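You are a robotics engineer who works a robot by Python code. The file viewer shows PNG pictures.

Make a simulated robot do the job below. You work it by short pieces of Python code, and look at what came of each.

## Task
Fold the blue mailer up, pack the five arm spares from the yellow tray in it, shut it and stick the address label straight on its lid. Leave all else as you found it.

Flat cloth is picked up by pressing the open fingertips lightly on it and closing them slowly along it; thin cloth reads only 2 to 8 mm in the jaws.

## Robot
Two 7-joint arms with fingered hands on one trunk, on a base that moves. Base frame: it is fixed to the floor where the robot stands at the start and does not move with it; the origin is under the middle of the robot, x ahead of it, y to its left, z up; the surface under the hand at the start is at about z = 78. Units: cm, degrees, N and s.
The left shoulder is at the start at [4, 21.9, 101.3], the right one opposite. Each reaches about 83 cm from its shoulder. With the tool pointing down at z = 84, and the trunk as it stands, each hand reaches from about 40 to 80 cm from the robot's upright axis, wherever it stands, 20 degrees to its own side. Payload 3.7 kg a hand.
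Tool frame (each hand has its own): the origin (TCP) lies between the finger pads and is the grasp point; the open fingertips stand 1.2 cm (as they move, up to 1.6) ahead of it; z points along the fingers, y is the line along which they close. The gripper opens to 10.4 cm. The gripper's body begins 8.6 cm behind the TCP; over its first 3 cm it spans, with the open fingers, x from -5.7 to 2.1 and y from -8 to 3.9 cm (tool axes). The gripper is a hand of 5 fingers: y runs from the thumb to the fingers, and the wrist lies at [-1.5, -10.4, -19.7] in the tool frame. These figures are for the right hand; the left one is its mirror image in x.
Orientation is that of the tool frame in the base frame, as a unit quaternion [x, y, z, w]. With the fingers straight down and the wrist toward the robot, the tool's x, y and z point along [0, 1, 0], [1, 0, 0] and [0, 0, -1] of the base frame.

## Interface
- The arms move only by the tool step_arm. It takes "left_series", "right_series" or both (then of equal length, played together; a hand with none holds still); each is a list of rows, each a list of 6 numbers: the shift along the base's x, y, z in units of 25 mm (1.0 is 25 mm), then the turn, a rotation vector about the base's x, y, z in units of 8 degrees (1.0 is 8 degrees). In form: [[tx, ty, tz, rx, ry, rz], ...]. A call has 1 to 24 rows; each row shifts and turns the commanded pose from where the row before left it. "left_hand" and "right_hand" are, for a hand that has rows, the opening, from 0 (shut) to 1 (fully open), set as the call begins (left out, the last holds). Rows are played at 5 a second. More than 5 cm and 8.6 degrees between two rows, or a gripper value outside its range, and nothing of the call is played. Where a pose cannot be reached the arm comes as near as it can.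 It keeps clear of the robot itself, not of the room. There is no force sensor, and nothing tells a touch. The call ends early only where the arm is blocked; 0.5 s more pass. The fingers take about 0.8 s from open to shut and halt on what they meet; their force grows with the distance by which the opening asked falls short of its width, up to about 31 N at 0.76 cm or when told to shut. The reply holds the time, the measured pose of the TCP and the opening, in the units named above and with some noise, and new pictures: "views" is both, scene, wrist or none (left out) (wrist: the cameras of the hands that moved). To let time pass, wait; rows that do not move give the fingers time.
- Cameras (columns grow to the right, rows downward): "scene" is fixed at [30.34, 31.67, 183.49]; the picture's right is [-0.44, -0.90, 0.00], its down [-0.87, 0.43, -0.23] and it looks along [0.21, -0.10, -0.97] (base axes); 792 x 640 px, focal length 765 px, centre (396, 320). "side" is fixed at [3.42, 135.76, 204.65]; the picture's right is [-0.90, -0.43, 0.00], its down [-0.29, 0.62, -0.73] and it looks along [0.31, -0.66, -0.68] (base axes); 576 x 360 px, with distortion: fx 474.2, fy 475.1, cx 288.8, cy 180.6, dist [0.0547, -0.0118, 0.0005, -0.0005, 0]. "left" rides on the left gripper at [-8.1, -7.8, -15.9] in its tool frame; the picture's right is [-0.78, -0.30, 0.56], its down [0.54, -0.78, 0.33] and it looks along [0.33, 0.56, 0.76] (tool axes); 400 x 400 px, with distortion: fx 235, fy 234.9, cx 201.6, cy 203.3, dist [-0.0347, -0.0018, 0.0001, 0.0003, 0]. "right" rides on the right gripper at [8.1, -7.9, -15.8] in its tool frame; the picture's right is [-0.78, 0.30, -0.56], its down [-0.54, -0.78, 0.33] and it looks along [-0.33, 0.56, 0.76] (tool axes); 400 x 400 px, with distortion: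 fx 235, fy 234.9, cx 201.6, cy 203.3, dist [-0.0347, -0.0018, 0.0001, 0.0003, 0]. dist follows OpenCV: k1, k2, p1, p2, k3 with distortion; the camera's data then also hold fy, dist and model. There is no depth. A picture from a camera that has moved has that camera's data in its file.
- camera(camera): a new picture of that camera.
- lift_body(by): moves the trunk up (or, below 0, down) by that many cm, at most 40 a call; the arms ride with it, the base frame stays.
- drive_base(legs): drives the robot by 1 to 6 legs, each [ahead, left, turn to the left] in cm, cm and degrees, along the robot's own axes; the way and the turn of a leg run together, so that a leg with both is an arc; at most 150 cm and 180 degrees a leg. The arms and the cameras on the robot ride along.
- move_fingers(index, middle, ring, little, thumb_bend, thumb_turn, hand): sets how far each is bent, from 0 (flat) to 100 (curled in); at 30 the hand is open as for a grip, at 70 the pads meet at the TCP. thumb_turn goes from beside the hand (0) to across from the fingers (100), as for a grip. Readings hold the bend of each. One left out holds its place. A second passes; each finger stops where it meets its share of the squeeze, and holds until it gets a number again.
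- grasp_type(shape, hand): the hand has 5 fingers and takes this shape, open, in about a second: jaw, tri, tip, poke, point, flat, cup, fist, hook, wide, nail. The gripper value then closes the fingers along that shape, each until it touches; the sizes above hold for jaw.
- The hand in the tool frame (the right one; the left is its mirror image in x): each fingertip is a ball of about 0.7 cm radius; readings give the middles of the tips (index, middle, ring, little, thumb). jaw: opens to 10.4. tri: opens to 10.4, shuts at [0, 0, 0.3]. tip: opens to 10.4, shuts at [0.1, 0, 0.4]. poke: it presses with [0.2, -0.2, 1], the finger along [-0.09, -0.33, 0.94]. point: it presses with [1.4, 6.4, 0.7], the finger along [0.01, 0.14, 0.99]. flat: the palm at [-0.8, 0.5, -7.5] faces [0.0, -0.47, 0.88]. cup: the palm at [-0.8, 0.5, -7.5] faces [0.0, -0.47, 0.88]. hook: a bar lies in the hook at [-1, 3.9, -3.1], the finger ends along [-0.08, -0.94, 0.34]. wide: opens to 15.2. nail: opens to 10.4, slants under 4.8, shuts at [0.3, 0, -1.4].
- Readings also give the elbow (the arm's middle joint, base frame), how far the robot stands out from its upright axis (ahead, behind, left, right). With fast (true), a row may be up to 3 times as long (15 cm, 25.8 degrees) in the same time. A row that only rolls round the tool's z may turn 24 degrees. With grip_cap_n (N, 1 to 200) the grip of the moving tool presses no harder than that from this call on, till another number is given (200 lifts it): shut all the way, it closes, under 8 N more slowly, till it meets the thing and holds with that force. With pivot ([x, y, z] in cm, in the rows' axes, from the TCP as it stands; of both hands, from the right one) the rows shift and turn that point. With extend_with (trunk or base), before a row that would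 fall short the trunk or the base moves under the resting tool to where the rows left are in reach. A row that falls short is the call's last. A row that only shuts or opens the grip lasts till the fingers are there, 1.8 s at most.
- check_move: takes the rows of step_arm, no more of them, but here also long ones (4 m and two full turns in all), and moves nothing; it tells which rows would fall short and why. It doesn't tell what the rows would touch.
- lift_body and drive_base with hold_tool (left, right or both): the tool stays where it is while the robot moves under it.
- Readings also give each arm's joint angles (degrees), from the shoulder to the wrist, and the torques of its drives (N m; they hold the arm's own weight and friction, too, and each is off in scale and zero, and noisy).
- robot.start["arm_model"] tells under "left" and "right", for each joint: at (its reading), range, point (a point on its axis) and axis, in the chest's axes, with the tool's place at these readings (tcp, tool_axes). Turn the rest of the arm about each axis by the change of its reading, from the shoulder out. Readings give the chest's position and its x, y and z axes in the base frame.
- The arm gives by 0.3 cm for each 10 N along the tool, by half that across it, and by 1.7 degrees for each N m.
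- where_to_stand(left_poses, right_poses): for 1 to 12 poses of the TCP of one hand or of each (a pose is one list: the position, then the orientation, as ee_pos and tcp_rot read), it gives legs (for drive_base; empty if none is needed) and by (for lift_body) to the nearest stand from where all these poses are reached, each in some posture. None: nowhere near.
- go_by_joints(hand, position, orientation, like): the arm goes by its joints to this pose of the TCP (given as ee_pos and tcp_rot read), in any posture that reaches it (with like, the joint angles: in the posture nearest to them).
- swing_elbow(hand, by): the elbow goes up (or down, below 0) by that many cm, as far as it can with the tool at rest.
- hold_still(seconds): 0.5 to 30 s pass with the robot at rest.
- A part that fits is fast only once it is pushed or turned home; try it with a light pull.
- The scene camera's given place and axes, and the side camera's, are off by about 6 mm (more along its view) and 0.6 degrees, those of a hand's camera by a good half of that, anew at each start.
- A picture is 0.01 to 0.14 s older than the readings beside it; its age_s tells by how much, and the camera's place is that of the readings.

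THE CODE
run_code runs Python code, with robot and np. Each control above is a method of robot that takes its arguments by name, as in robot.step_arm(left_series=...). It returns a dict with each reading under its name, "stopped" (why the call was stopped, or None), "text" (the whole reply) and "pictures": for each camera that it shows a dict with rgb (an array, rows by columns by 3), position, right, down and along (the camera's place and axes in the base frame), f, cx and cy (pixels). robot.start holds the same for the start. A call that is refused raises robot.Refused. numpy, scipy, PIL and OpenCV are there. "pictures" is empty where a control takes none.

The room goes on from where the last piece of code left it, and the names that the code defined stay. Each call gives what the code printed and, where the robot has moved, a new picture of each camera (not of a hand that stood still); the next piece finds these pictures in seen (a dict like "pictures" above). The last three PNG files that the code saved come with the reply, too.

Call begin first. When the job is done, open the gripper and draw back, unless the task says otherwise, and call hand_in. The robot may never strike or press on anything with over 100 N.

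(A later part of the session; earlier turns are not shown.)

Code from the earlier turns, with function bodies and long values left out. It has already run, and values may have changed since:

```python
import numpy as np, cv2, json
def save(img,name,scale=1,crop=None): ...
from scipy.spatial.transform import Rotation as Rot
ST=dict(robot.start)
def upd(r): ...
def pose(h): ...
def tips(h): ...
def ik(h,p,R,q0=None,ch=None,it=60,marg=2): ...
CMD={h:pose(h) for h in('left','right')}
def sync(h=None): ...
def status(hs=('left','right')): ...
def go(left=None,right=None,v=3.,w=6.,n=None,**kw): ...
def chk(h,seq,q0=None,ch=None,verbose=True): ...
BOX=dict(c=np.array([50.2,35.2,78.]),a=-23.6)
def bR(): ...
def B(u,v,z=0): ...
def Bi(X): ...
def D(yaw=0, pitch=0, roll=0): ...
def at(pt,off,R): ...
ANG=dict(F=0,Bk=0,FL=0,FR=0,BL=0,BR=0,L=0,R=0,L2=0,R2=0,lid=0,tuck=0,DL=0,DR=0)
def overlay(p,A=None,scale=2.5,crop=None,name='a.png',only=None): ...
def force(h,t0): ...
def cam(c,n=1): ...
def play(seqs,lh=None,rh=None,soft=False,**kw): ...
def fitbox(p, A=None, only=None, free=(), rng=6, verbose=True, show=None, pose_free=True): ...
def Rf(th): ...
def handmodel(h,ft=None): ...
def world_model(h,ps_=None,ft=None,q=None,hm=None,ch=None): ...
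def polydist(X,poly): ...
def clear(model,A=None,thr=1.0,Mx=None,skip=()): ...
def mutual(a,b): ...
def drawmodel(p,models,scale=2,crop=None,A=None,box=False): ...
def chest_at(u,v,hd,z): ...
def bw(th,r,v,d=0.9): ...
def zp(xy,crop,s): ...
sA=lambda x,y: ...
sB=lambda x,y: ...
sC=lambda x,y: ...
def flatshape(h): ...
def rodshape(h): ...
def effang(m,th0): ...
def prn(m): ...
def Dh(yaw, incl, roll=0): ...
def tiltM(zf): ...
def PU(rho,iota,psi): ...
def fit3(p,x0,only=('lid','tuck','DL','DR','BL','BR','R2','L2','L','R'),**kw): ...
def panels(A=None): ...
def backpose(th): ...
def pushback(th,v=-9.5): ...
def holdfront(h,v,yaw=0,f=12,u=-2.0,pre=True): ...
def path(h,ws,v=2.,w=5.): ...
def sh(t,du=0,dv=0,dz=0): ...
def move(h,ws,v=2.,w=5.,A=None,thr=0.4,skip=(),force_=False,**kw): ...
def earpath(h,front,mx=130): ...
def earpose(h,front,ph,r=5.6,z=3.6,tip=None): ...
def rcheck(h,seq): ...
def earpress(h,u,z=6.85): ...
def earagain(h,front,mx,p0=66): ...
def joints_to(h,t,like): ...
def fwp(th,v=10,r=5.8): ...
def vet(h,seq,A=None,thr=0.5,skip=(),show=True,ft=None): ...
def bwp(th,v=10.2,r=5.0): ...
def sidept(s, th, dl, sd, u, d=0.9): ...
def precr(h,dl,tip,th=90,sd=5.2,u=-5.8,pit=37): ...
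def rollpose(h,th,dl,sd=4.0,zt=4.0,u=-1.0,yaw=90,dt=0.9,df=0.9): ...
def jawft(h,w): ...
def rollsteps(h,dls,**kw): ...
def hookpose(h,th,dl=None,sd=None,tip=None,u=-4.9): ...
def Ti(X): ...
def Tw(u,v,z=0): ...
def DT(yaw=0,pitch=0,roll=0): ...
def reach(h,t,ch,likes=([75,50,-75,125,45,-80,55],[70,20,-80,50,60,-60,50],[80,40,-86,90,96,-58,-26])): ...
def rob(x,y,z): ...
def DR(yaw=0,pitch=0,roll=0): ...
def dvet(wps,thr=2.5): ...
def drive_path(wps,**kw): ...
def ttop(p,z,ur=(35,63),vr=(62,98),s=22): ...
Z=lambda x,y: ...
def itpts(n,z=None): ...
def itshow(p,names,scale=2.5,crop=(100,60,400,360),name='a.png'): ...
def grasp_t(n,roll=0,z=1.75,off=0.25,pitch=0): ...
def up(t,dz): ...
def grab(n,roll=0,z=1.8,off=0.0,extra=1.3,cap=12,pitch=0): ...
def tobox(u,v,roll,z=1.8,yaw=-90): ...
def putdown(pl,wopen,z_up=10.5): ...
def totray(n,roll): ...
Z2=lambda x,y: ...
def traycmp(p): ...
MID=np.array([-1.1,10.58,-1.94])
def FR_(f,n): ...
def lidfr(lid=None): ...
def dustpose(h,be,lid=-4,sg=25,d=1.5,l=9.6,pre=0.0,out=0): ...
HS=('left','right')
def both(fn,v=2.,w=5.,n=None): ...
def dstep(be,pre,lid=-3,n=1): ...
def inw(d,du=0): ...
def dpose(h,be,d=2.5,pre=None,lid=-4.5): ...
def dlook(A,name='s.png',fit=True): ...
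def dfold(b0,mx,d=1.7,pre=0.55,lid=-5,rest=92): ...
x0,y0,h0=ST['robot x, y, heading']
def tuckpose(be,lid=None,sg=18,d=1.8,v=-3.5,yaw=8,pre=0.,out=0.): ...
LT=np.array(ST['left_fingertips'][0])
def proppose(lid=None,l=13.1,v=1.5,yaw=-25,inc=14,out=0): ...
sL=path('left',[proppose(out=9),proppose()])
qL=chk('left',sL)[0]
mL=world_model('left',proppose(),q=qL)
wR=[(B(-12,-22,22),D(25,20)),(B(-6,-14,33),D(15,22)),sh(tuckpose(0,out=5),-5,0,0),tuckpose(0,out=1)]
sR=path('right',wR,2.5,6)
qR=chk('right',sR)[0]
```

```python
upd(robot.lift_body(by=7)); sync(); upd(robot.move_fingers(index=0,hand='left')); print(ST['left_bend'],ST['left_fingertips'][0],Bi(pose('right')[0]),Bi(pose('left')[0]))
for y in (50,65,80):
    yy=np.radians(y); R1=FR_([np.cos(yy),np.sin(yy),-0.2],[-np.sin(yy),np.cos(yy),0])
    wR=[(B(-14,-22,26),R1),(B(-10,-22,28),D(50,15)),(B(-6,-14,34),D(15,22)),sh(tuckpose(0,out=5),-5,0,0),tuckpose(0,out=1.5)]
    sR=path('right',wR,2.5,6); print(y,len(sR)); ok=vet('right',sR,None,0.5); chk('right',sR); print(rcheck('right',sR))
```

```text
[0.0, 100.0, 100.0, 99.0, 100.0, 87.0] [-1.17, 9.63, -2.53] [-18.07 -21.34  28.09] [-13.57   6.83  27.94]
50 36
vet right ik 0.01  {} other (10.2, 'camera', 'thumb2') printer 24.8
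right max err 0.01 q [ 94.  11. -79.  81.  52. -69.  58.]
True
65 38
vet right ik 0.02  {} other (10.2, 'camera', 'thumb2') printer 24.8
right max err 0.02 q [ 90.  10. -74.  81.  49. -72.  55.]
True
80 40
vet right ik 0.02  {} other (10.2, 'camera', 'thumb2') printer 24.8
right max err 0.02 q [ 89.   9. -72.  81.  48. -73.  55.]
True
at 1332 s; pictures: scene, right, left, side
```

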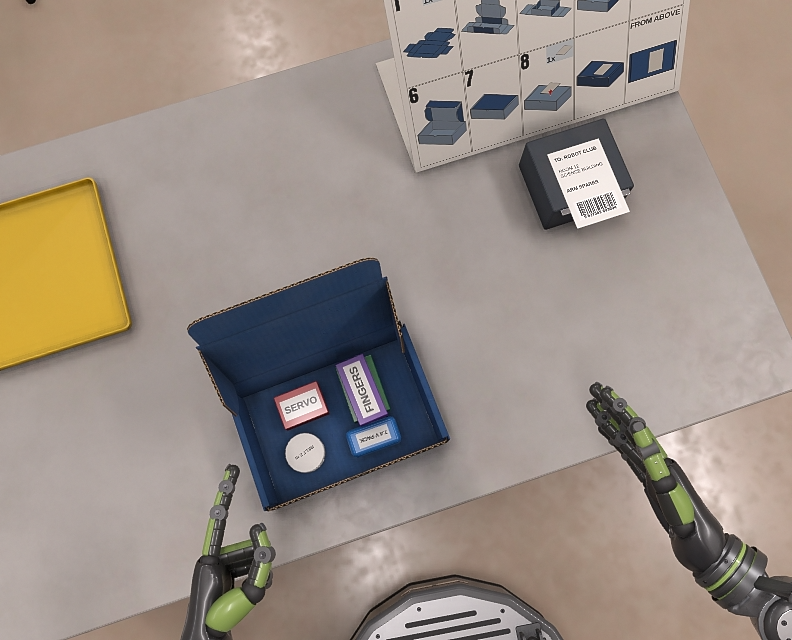

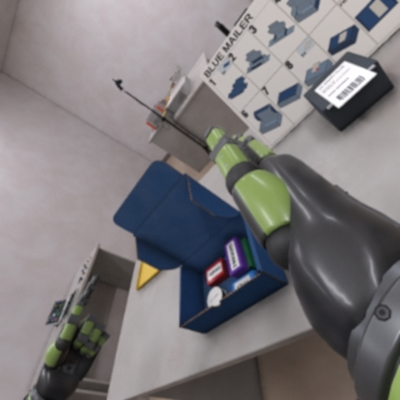

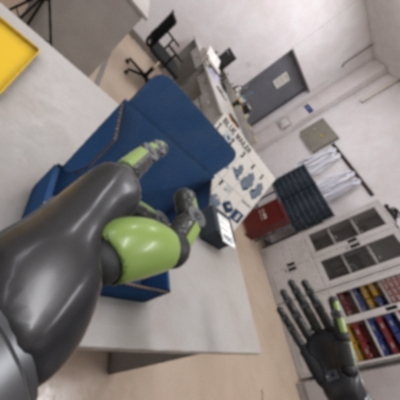

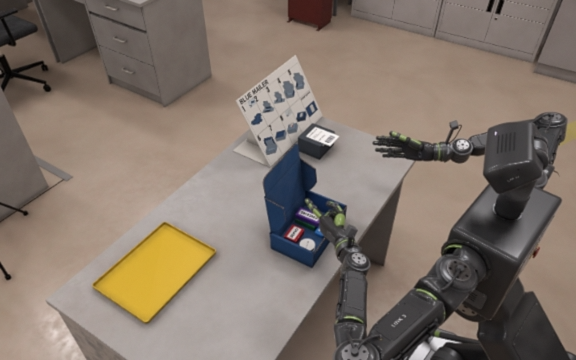

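```python
LT=np.array(ST['left_fingertips'][0])
_tp=tuckpose
def tuckpose(be,**k): k.setdefault('yaw',3); return _tp(be,**k)
move('left',[proppose(out=9),proppose(out=0.5)],v=2,w=5)
yy=np.radians(65); R1=FR_([np.cos(yy),np.sin(yy),-0.2],[-np.sin(yy),np.cos(yy),0])
move('right',[(B(-14,-22,26),R1),(B(-10,-22,28),D(50,15)),(B(-6,-14,34),D(15,22)),sh(tuckpose(0,out=5),-5,0,0),tuckpose(0,out=1.2)],v=2.5,w=6)
status(); p=cam('scene',2); overlay(p,None,2.4,(100,200,520,500),'s.png',only=('lid','tuck','F'))
save(np.hstack([overlay(cam(h,1),None,1.8,None,None,only=('tuck','lid')) for h in HS]),'w.png')
```

```text
vet left ik 0.01  {} other (27.7, 'thumb2', 'ring3') printer 39.3
vet right ik 0.02  {} other (10.0, 'index3', 'index3') printer 24.8
left p [44.17 31.05 95.78] err [ 0.21  0.02 -0.07] 0.2deg w 5.15 q [  73   42 -112  101  116   57   46]
right p [ 47.7   31.46 103.73] err [ 0.03  0.04 -0.09] 0.2deg w 0.0 q [ 85   6 -67  82  39 -82  56]
at 1346 s; pictures: scene, right, left, side, s.png, w.png
```

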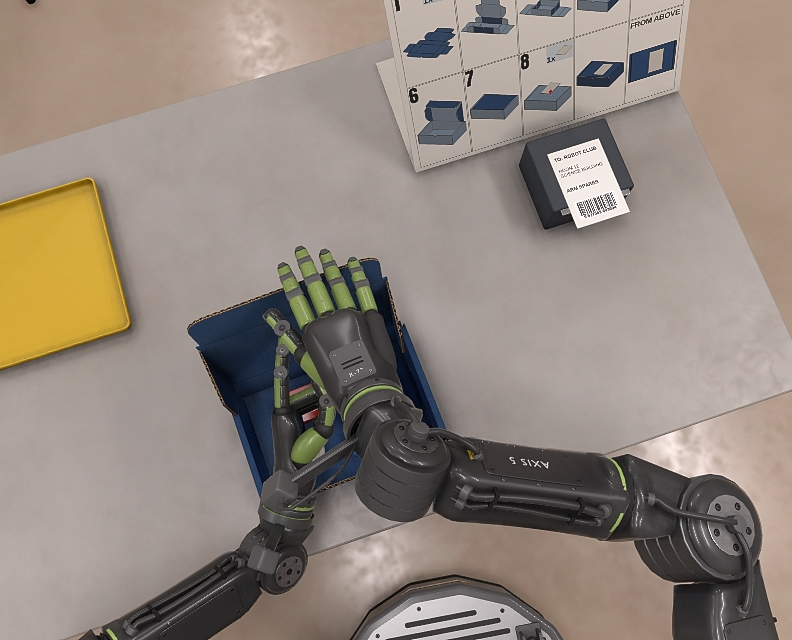

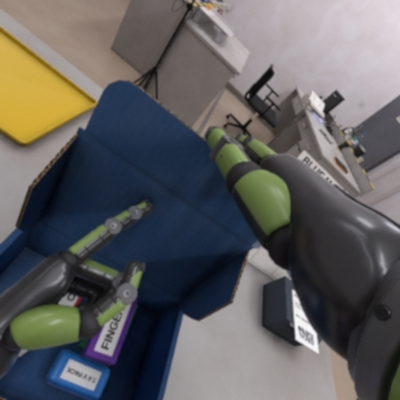

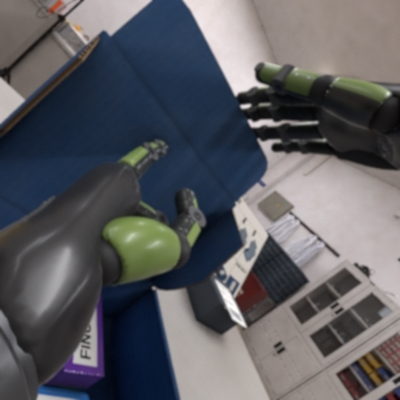

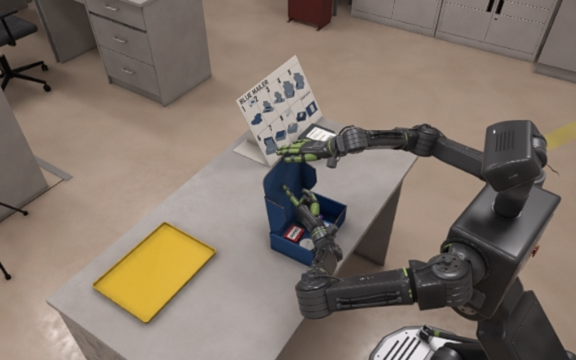

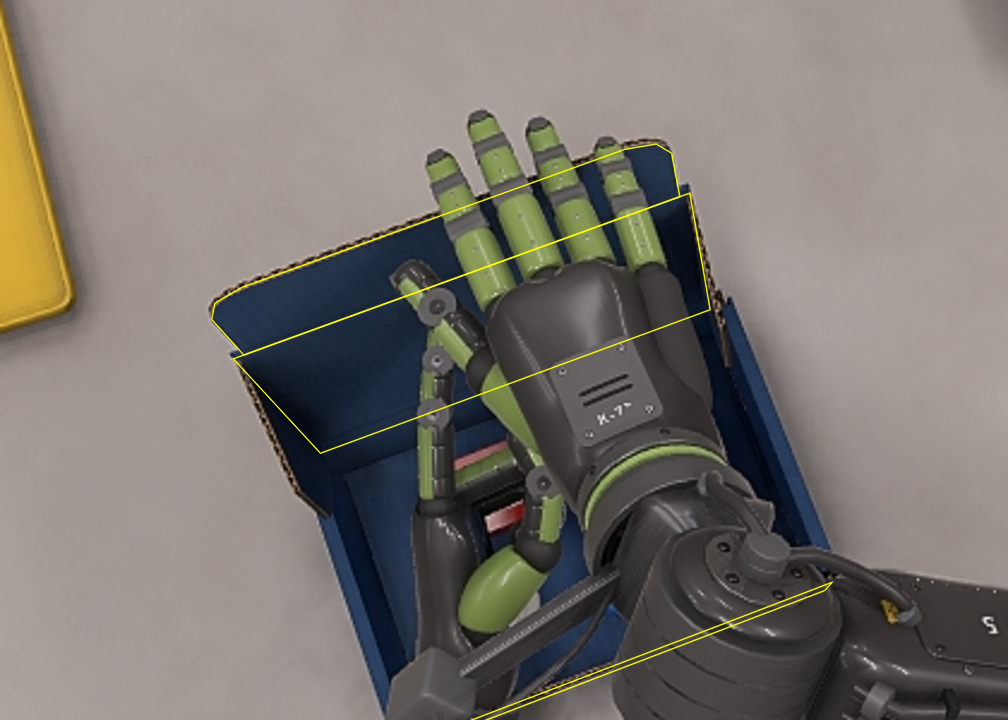

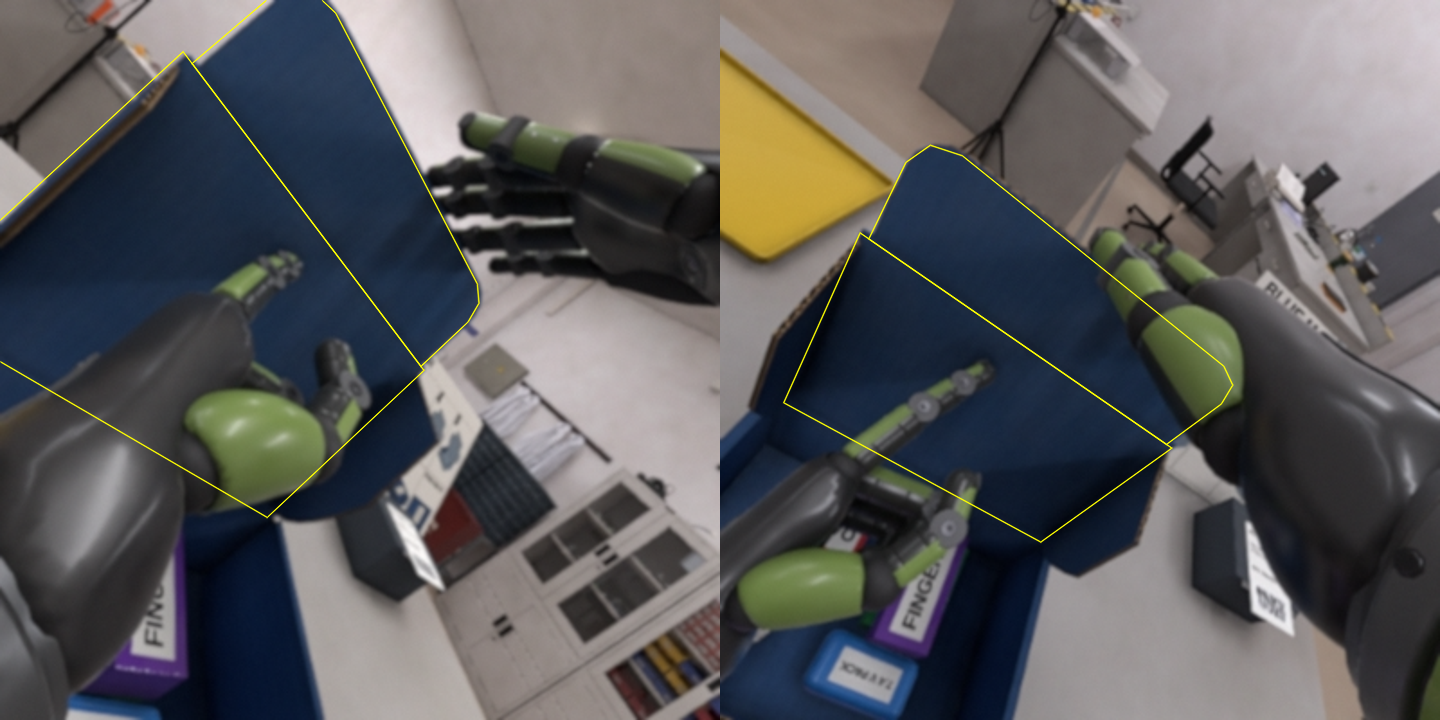

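```python
go(left=proppose(v=0.3,out=0.1),right=tuckpose(0,v=-2,out=0.6),v=1)
T0={h:np.array(ST[h+'_joint torques']) for h in HS}
def tstep(be,pre,**k):
    go(right=tuckpose(be,v=-2,pre=pre,**k),n=1); print(be,Bi(tips('right')[1]).round(2),Bi(tips('left')[0]).round(2),[(force(h,T0[h])@bR()).round(1).tolist() for h in HS],ST['left_bend'][0])
for be,pre in ((0,0.0),(2,0.5),(8,0.8),(15,1.0),(22,1.1),(30,1.1)): tstep(be,pre)
def tlook(A,nm=''):
    p=cam('scene',1); overlay(p,A,2.4,(100,200,520,500),'s%s.png'%nm,only=('lid','tuck','F'))
    save(np.hstack([overlay(cam(h,1),A,1.8,None,None,only=('tuck','lid')) for h in HS]),'w%s.png'%nm)
tlook(dict(tuck=30))
```

```text
0 [13.58 -1.86 29.4 ] [ 9.34  0.12 20.26] [[0.5, -0.5, -0.4], [-1.1, -1.0, 2.0]] 0.0
2 [13.22 -1.92 29.05] [ 9.21  0.04 20.37] [[-0.5, -0.1, 0.3], [-0.6, -0.9, 3.9]] 0.0
8 [12.41 -1.97 29.02] [ 9.05  0.11 20.3 ] [[-3.0, 2.1, 0.7], [0.1, -0.5, 6.5]] 0.0
15 [11.36 -2.1  28.83] [ 8.97  0.15 20.26] [[-4.1, 1.4, 0.8], [1.0, -0.1, 7.9]] 0.0
22 [10.5  -1.95 28.97] [ 8.93 -0.06 20.26] [[-3.6, 1.9, 0.9], [-0.5, -2.0, 11.1]] 1.0
30 [ 9.59 -1.96 28.56] [ 9.06 -0.22 20.23] [[-1.8, 0.7, 0.3], [-1.4, -1.3, 10.0]] 1.0
at 1352 s; pictures: scene, right, left, side, s.png, w.png
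```

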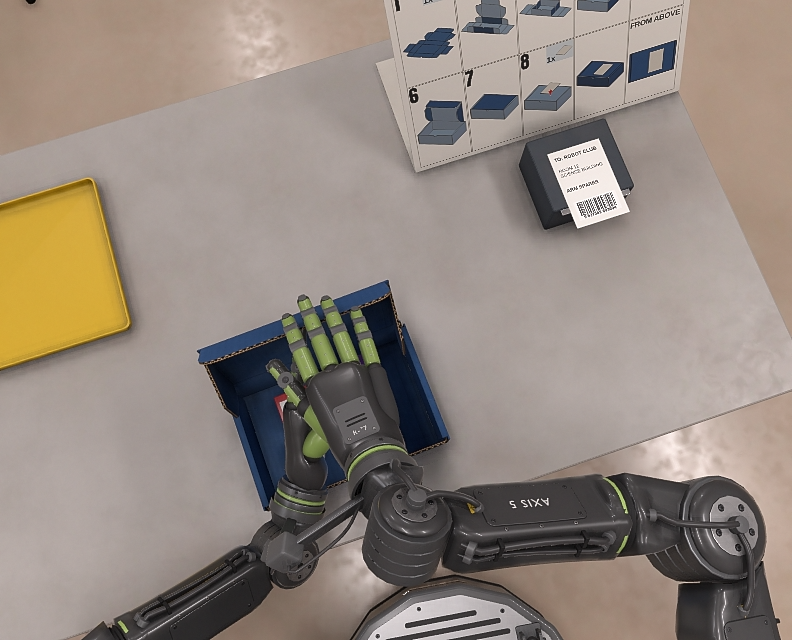

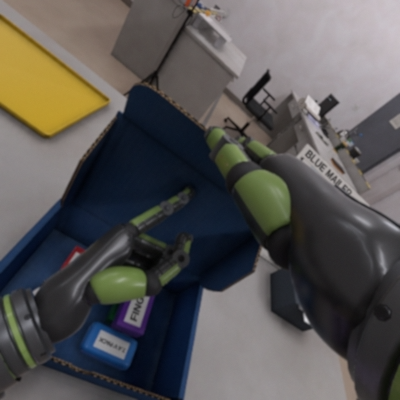

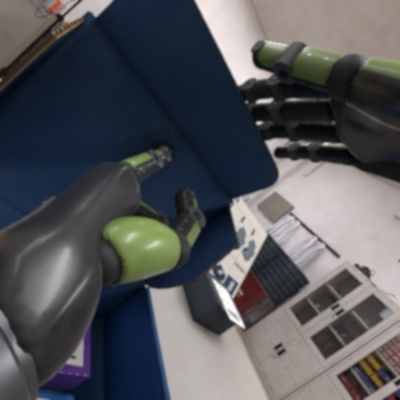

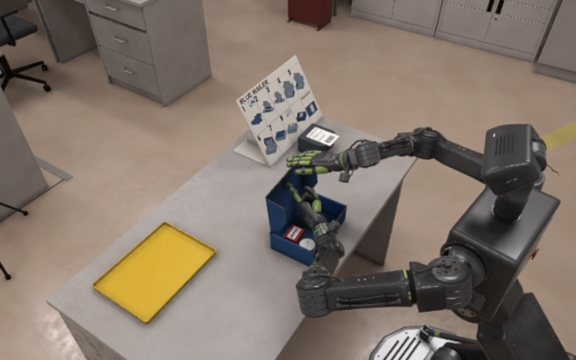

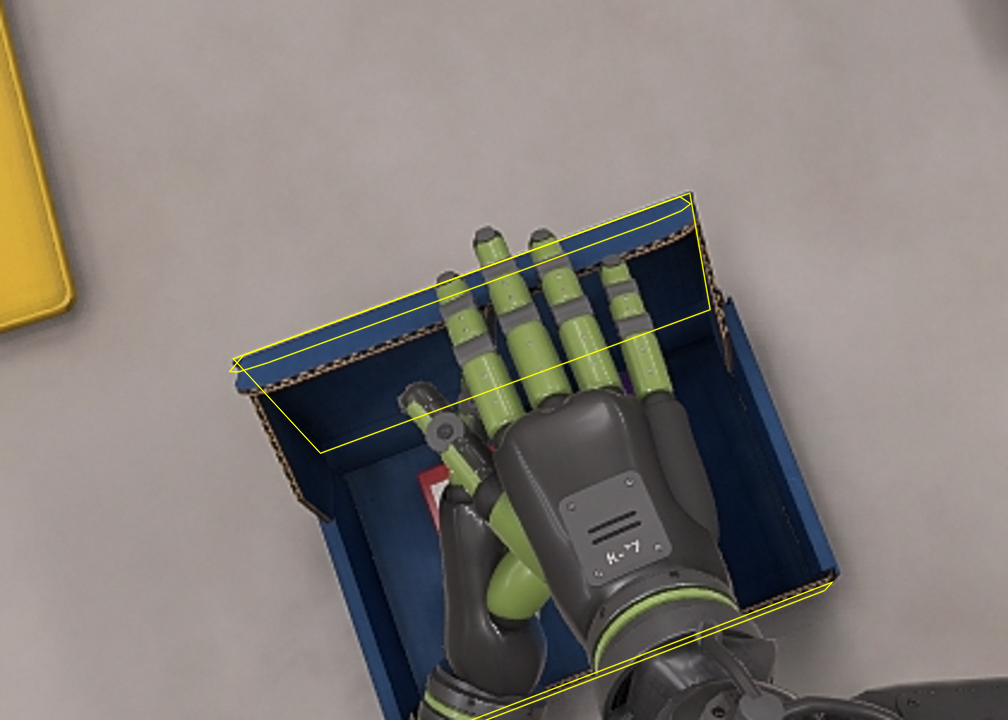

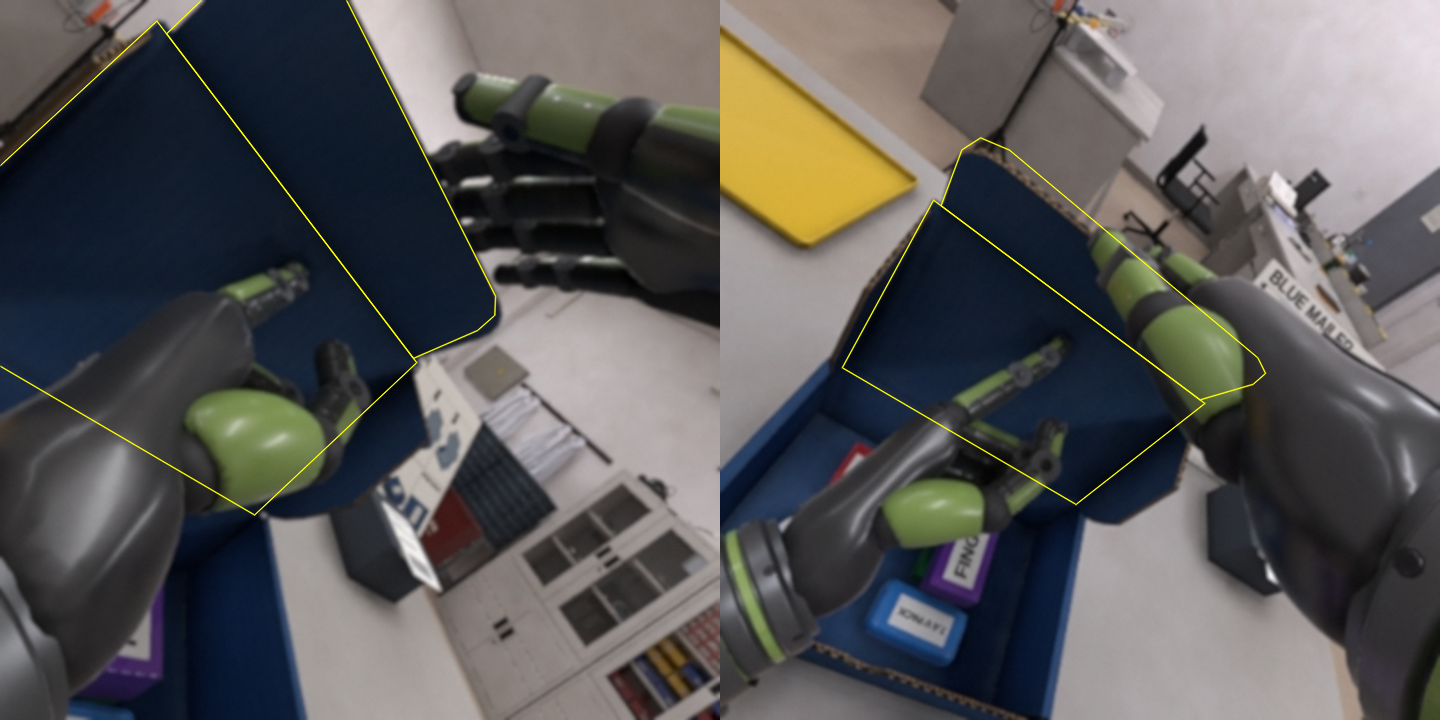

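```python
play({'right':[tuckpose(b,v=-2,d=2.4,pre=np.interp(b,[40,70,90],[0.8,0.5,0.3])) for b in (41,47,53,59,65,71,77,83,89,94)]})
print(Bi(tips('right')[1]).round(2),Bi(tips('left')[0]).round(2),[(force(h,T0[h])@bR()).round(1).tolist() for h in HS])
tlook(dict(tuck=95))
```

```text
[ 6.5  -1.98 24.19] [ 9.05 -0.33 20.37] [[-1.1, 0.7, 0.4], [0.3, -1.2, 4.5]]
at 1354 s; pictures: scene, right, side, s.png, w.png
```

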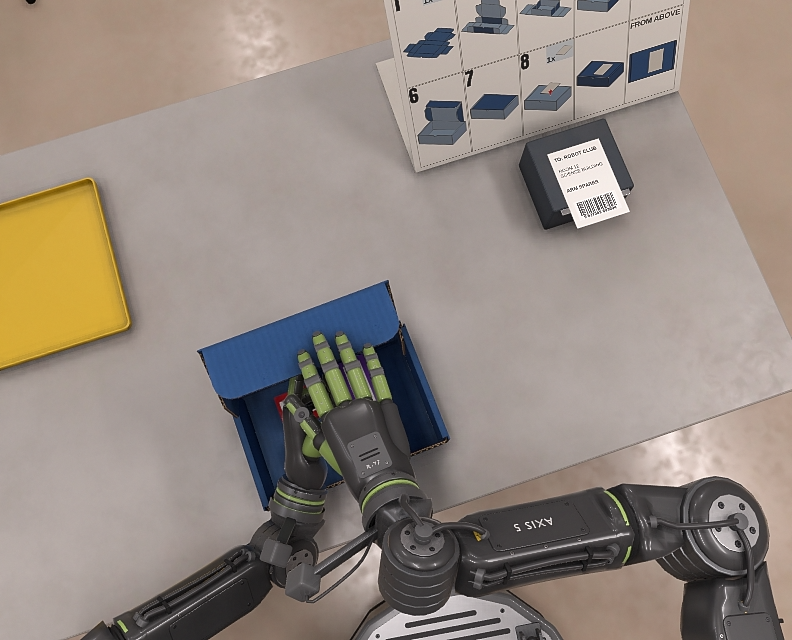

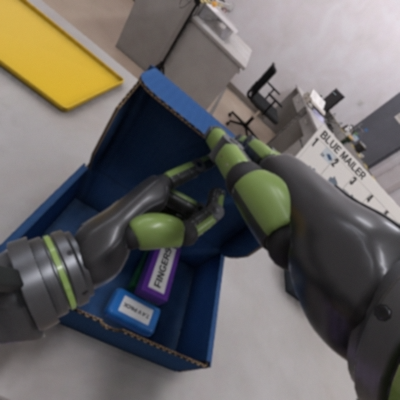

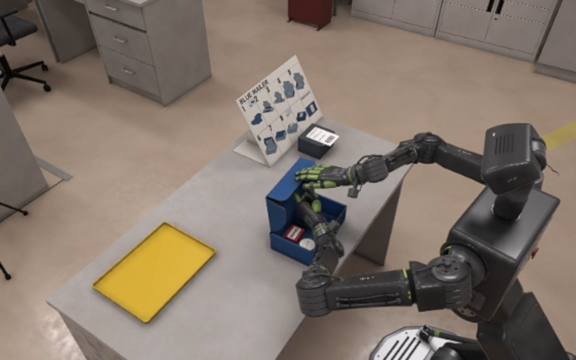

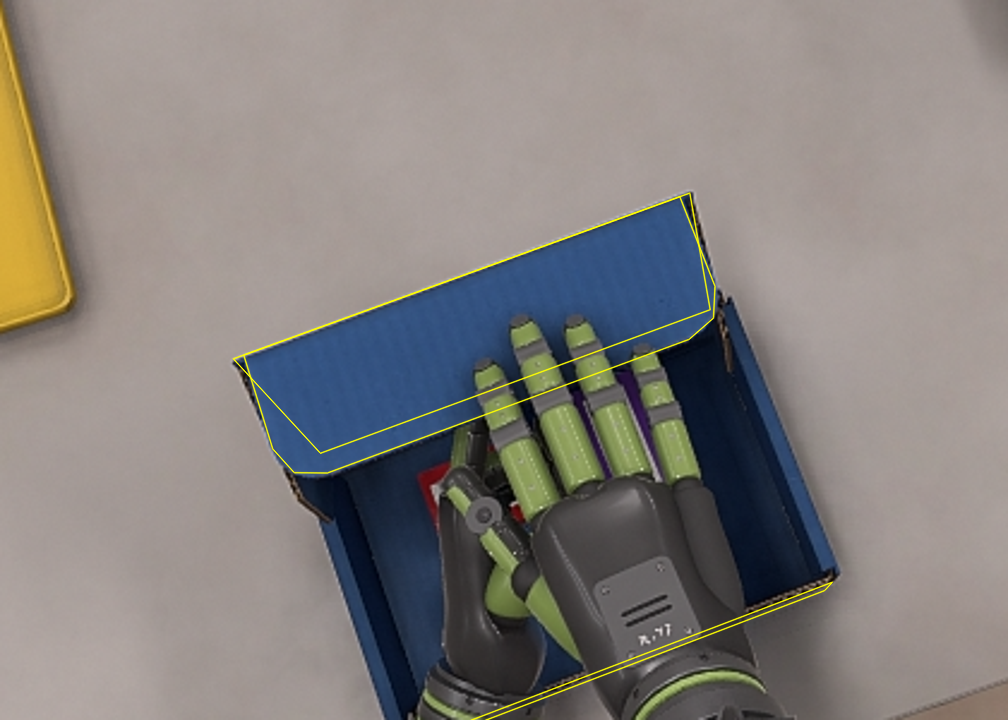

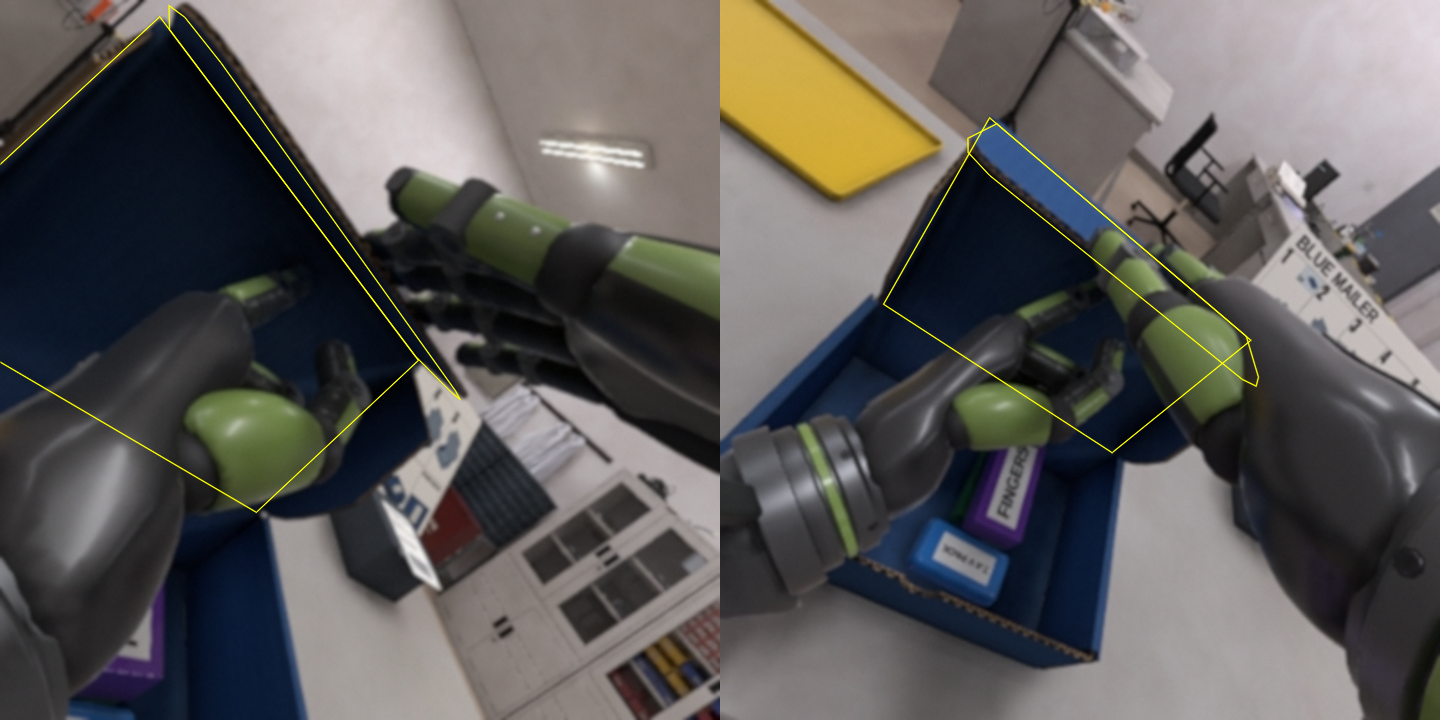

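```python
play({'right':[tuckpose(b,v=-2,d=2.4,pre=0.3) for b in (99,103)]})
play({'right':[tuckpose(b,v=-2,d=2.3,out=o) for b,o in ((92,0),(82,0),(72,0.2),(62,0.5),(55,1.5),(52,3))]})
move('left',[proppose(v=0.3,out=8),sh(proppose(v=0.3,out=10),0,12,-1)],A=dict(tuck=62),thr=-0.3)
p=cam('scene',2); r=fitbox(p,A=dict(tuck=64,lid=-7),only=('lid','tuck','L','R','F'),free=('tuck','lid')); ANG.update(r); tlook(None)
```

```text
vet left ik 0.00  {} other (8.8, 'index3', 'index3') printer 39.0
BOX [43.73 34.25 78.  ] -5.06 n 125 med 0.25 {'tuck': 54.1, 'lid': -7.9}
at 1360 s; pictures: scene, right, left, side, s.png, w.png
```

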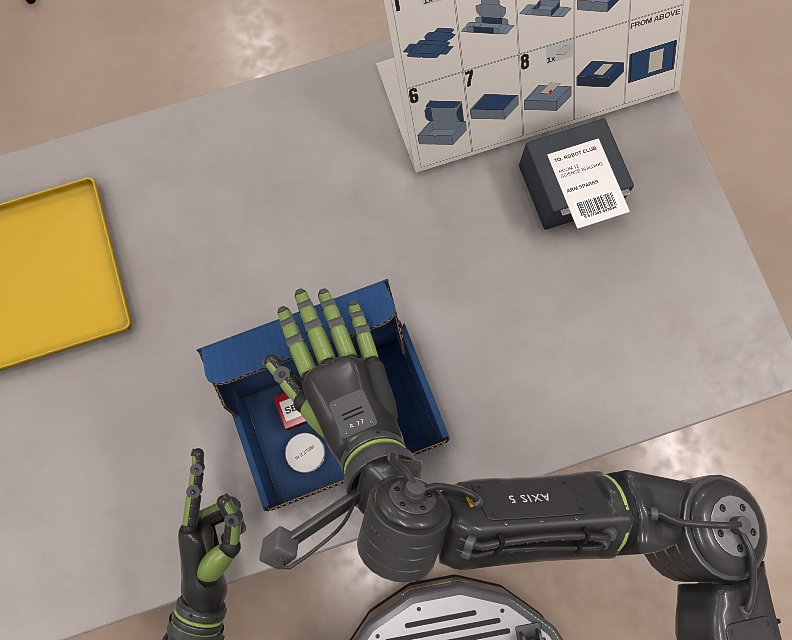

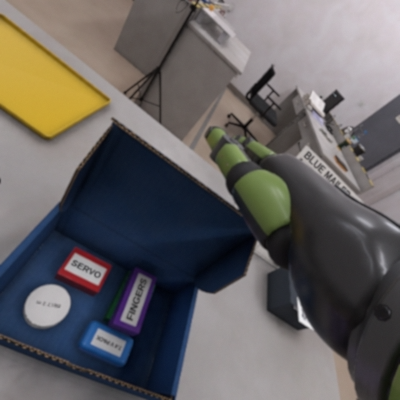

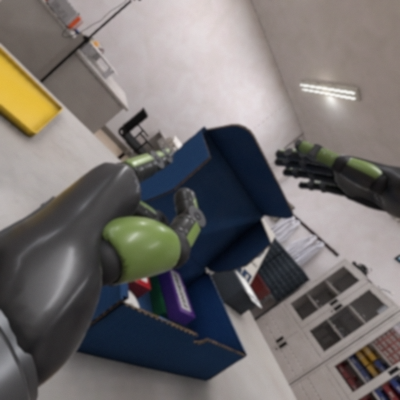

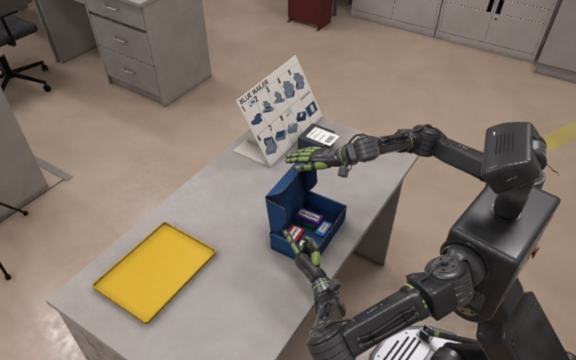

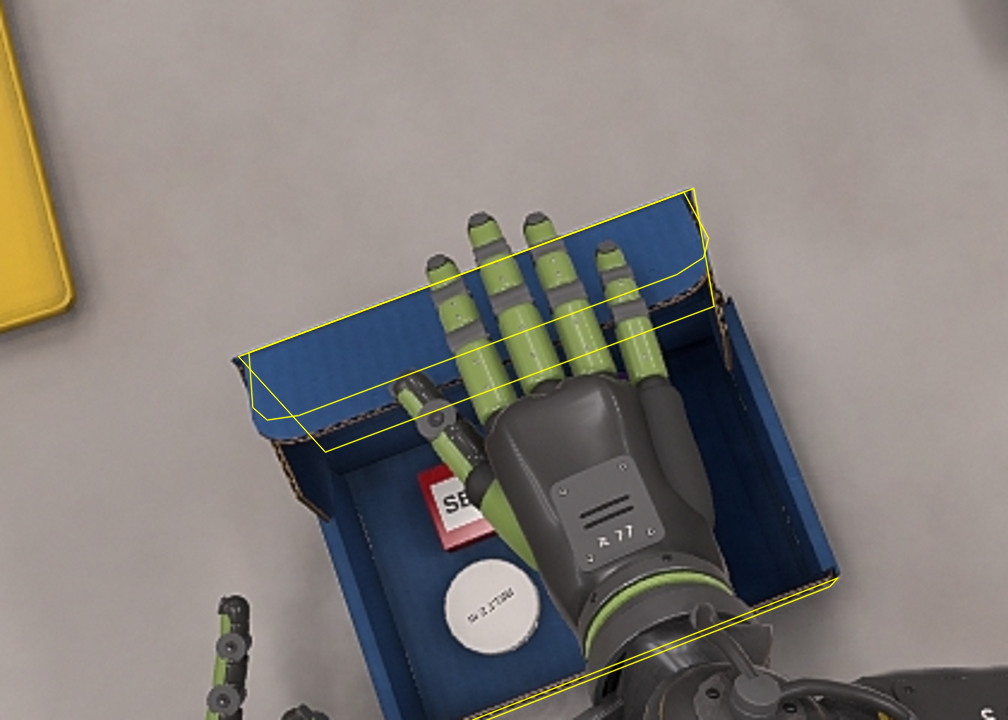

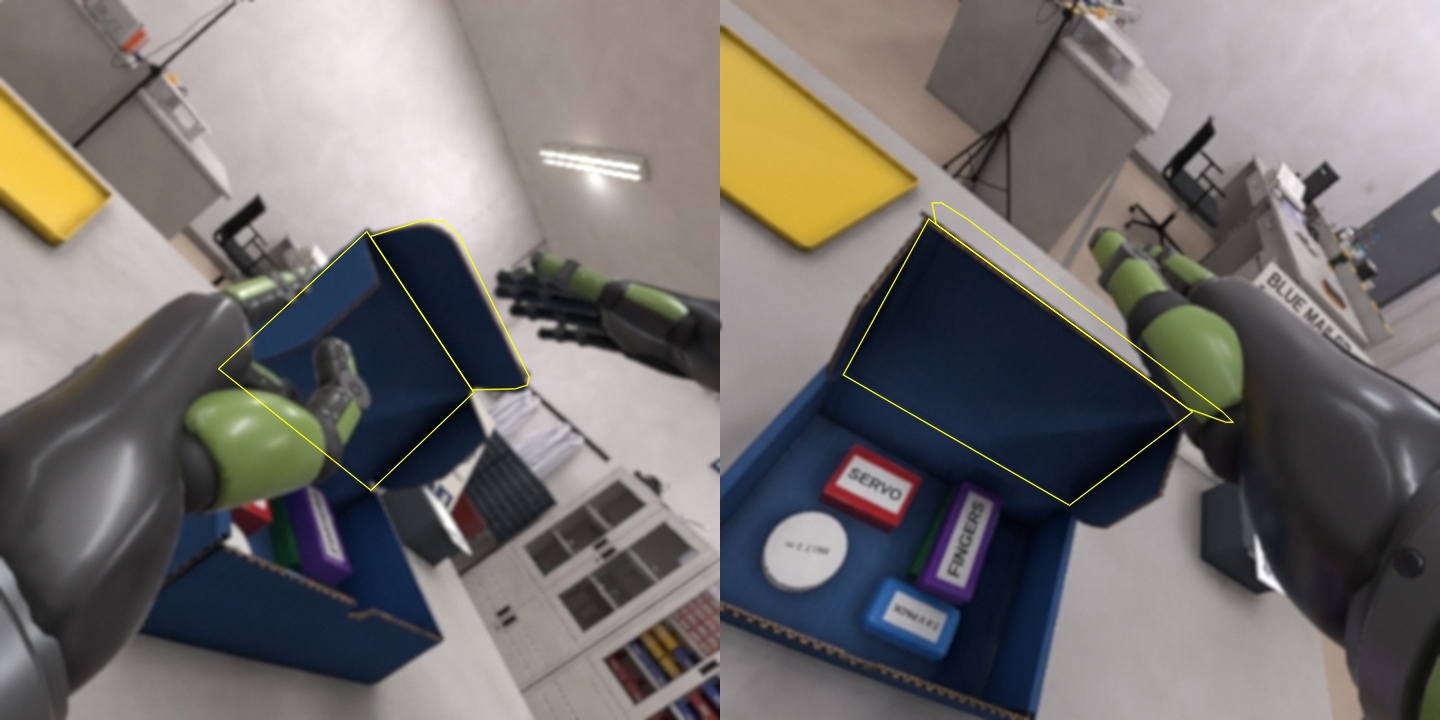

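```python
BOX['c']=np.array([43.72,34.56,78.]); BOX['a']=-5.39; ANG.update(tuck=64,lid=-7.7)
def cornerpose(lid,v=-1.0,d=2.0,pre=0.,out=0.,sl=None):
    Hh,e,o=lidfr(lid); g=np.radians(np.interp(lid,[-8,15,45,70],[46,38,28,20]) if sl is None else sl)
    f=np.array([np.cos(g),0,-np.sin(g)]); m=np.array([np.sin(g),0,np.cos(g)])
    T=Hh+e*(15.45-pre)+[0,v,0]+(0.2+0.78+out)*m+d*f
    return at(B(*T),MID,FR_(Rot.from_rotvec(m*np.radians(3)).as_matrix()@f,-m))
for lid in (-7.7,20,45,68): print(lid,end=' '); vet('right',path('right',[cornerpose(lid)])[-1:],dict(lid=lid),0.3)
print(rcheck('right',[cornerpose(l) for l in range(-8,69,6)]))
move('right',[cornerpose(-7.7,out=3),cornerpose(-7.7,out=0.8)],thr=0.1,v=1.5,w=4)
T0={h:np.array(ST[h+'_joint torques']) for h in HS}
for l,pre in ((-7.7,0.2),(-5,0.6),(0,0.7),(5,0.7),(10,0.6),(15,0.6),(20,0.5)):
    go(right=cornerpose(l,pre=pre),n=1); print(l,Bi(tips('right')[1]).round(2),(force('right',T0['right'])@bR()).round(1))
tlook(dict(lid=20))
```

```text
-7.7 vet right ik 0.00  {'tuck:thumb2': -0.6, 'tuck:thumb3': -0.5, 'tuck:little3': -0.4, 'tuck:ring2': -0.1, 'lid:ring3': -0.0, 'tuck:ring3': -0.0, 'lid:middle2': 0.1, 'lid:index3': 0.1, 'lid:middle3': 0.1, 'lid:ring2': 0.1, 'tuck:middle2': 0.1, 'tuck:index3': 0.1, 'tuck:middle3': 0.1} other (14.7, 'thumb3', 'index3') printer 35.4
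20 vet right ik 0.01  {'tuck:little3': -0.1, 'lid:ring3': -0.0, 'tuck:ring3': -0.0, 'tuck:ring2': 0.0, 'lid:middle2': 0.1, 'lid:index3': 0.1, 'lid:middle3': 0.1, 'lid:ring2': 0.1, 'tuck:middle2': 0.1, 'tuck:index3': 0.1, 'tuck:middle3': 0.1} other (12.2, 'thumb3', 'index3') printer 36.4
45 vet right ik 0.00  {'lid:index3': -0.0, 'lid:ring3': -0.0, 'tuck:ring3': -0.0, 'lid:middle2': 0.1, 'lid:middle3': 0.1, 'lid:ring2': 0.1, 'tuck:middle2': 0.1, 'tuck:index3': 0.1, 'tuck:middle3': 0.1, 'tuck:ring2': 0.1, 'tuck:little3': 0.2} other (9.7, 'thumb3', 'thumb3') printer 37.0
68 vet right ik 0.00  {'lid:index3': -0.2, 'lid:ring3': -0.1, 'tuck:ring3': -0.0, 'lid:middle2': 0.1, 'lid:middle3': 0.1, 'lid:ring2': 0.1, 'tuck:middle2': 0.1, 'tuck:index3': 0.1, 'tuck:middle3': 0.1, 'tuck:ring2': 0.1} other (9.4, 'thumb3', 'middle2') printer 37.4
True
vet right ik 0.00  {} other (15.2, 'thumb3', 'index3') printer 35.6
-7.7 [12.51 -1.05 21.66] [-0.1 -0.3  3.5]
-5 [11.84 -0.99 21.51] [1.8 0.1 5.6]
0 [10.65 -1.02 21.51] [ 0.5 -1.5  3.1]
5 [ 9.34 -0.97 21.46] [-1.2 -1.8  4.5]
10 [ 8.01 -0.95 21.46] [ 0.3 -0.7  2.8]
15 [ 6.64 -0.99 21.18] [-0.3 -2.5  2.8]
20 [ 5.46 -1.03 20.98] [ 0.8 -2.2  2.7]
at 1367 s; pictures: scene, right, side, s.png, w.png
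```

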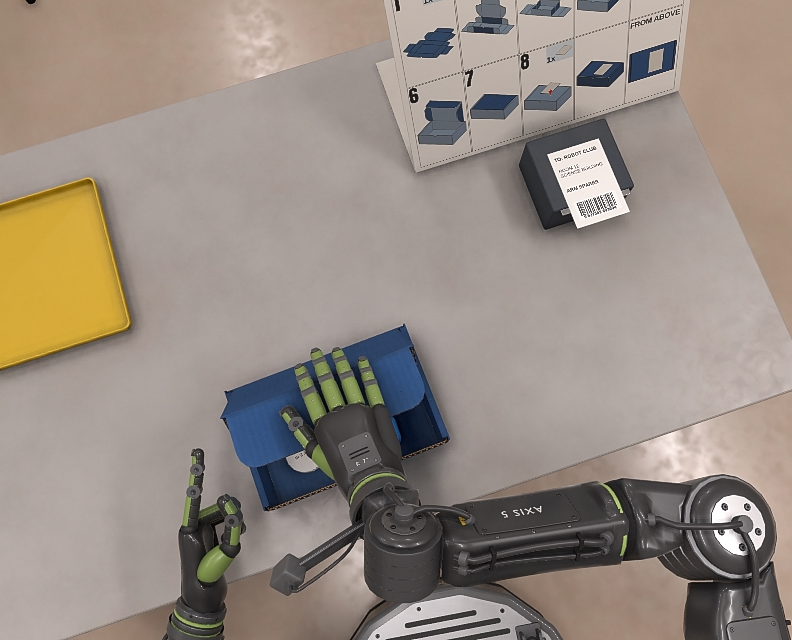

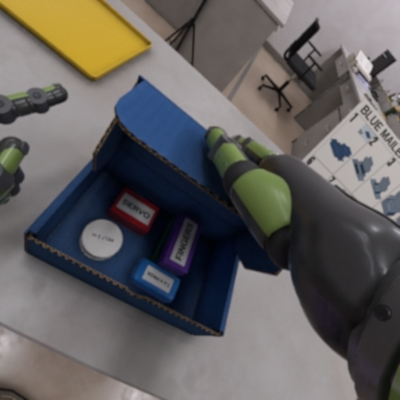

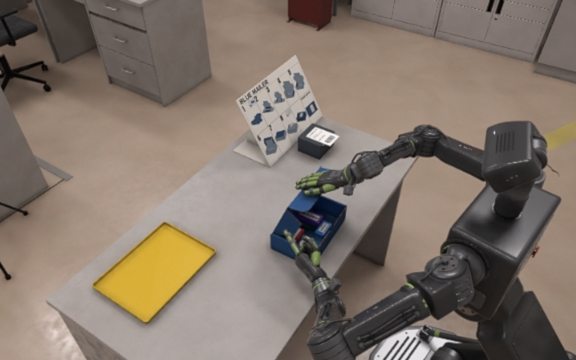

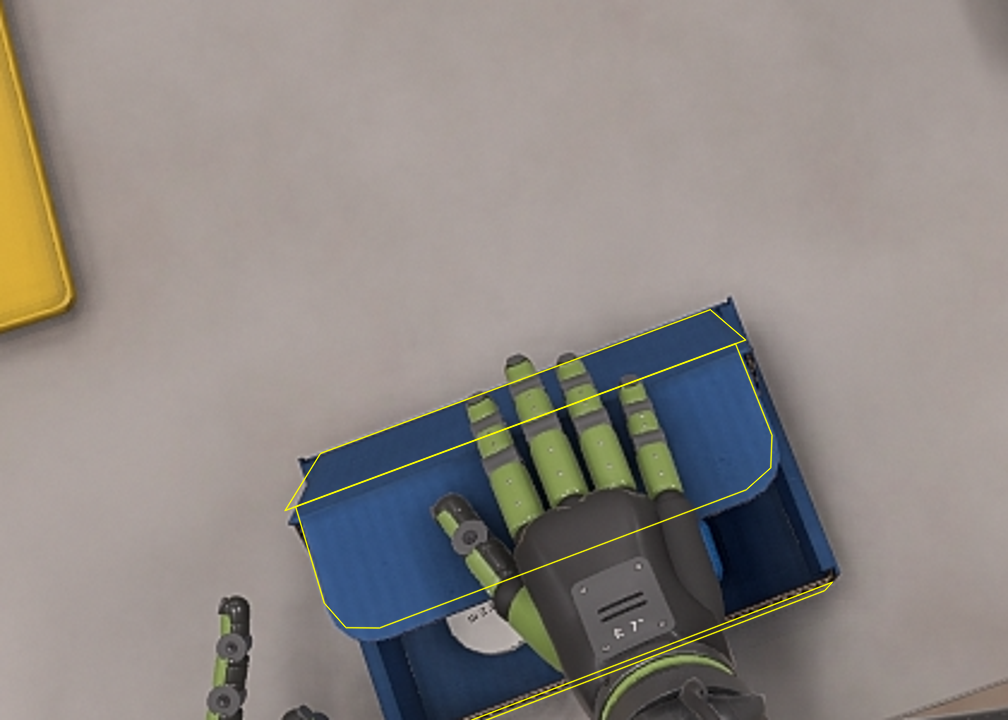

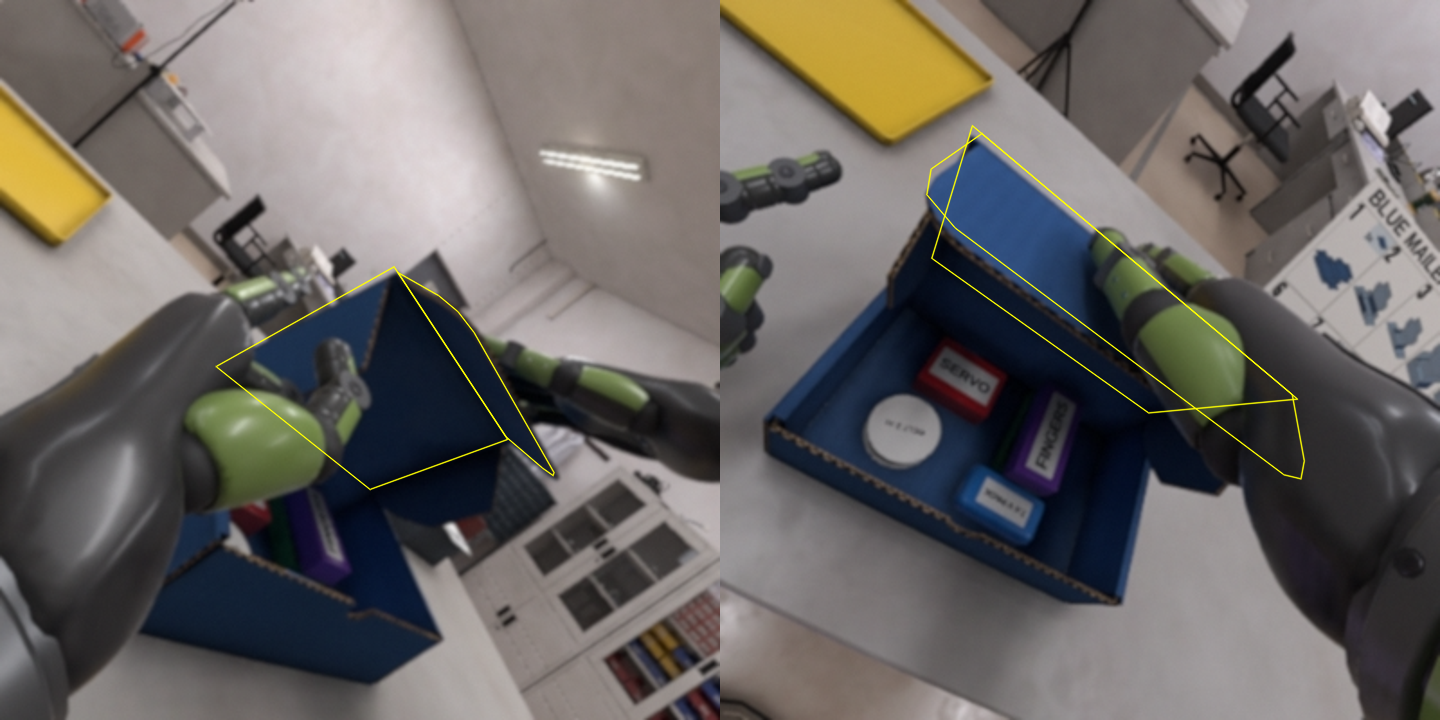

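```python
for l,pre in ((26,0.4),(32,0.3),(38,0.25),(44,0.2)):
    go(right=cornerpose(l,pre=pre),n=1); print(l,Bi(tips('right')[1]).round(2),(force('right',T0['right'])@bR()).round(1))
a=np.hstack([overlay(cam(h,1),dict(lid=47),1.8,None,None,only=('none',)) for h in HS]); save(a,'w0.png')
for l,pre in ((50,0.1),(56,0.1),(62,0.1)):
    go(right=cornerpose(l,pre=pre),n=1); print(l,Bi(tips('right')[1]).round(2),(force('right',T0['right'])@bR()).round(1))
tlook(dict(lid=64))
```

```text
26 [ 3.93 -0.97 20.75] [-2.9 -2.1  7.1]
32 [ 2.57 -1.01 20.24] [-0.9 -3.4  5.5]
38 [ 1.09 -1.09 19.54] [-1.  -1.8  6.6]
44 [ 0.03 -0.97 18.57] [-1.7 -2.8  6.5]
50 [-1.23 -1.02 17.52] [-0.5 -2.2  6. ]
56 [-2.2  -0.89 16.36] [-0.3 -4.8  5.9]
62 [-2.97 -1.08 15.13] [ 1.4 -3.9  7.3]
at 1372 s; pictures: scene, right, side, w0.png, s.png, w.png
```

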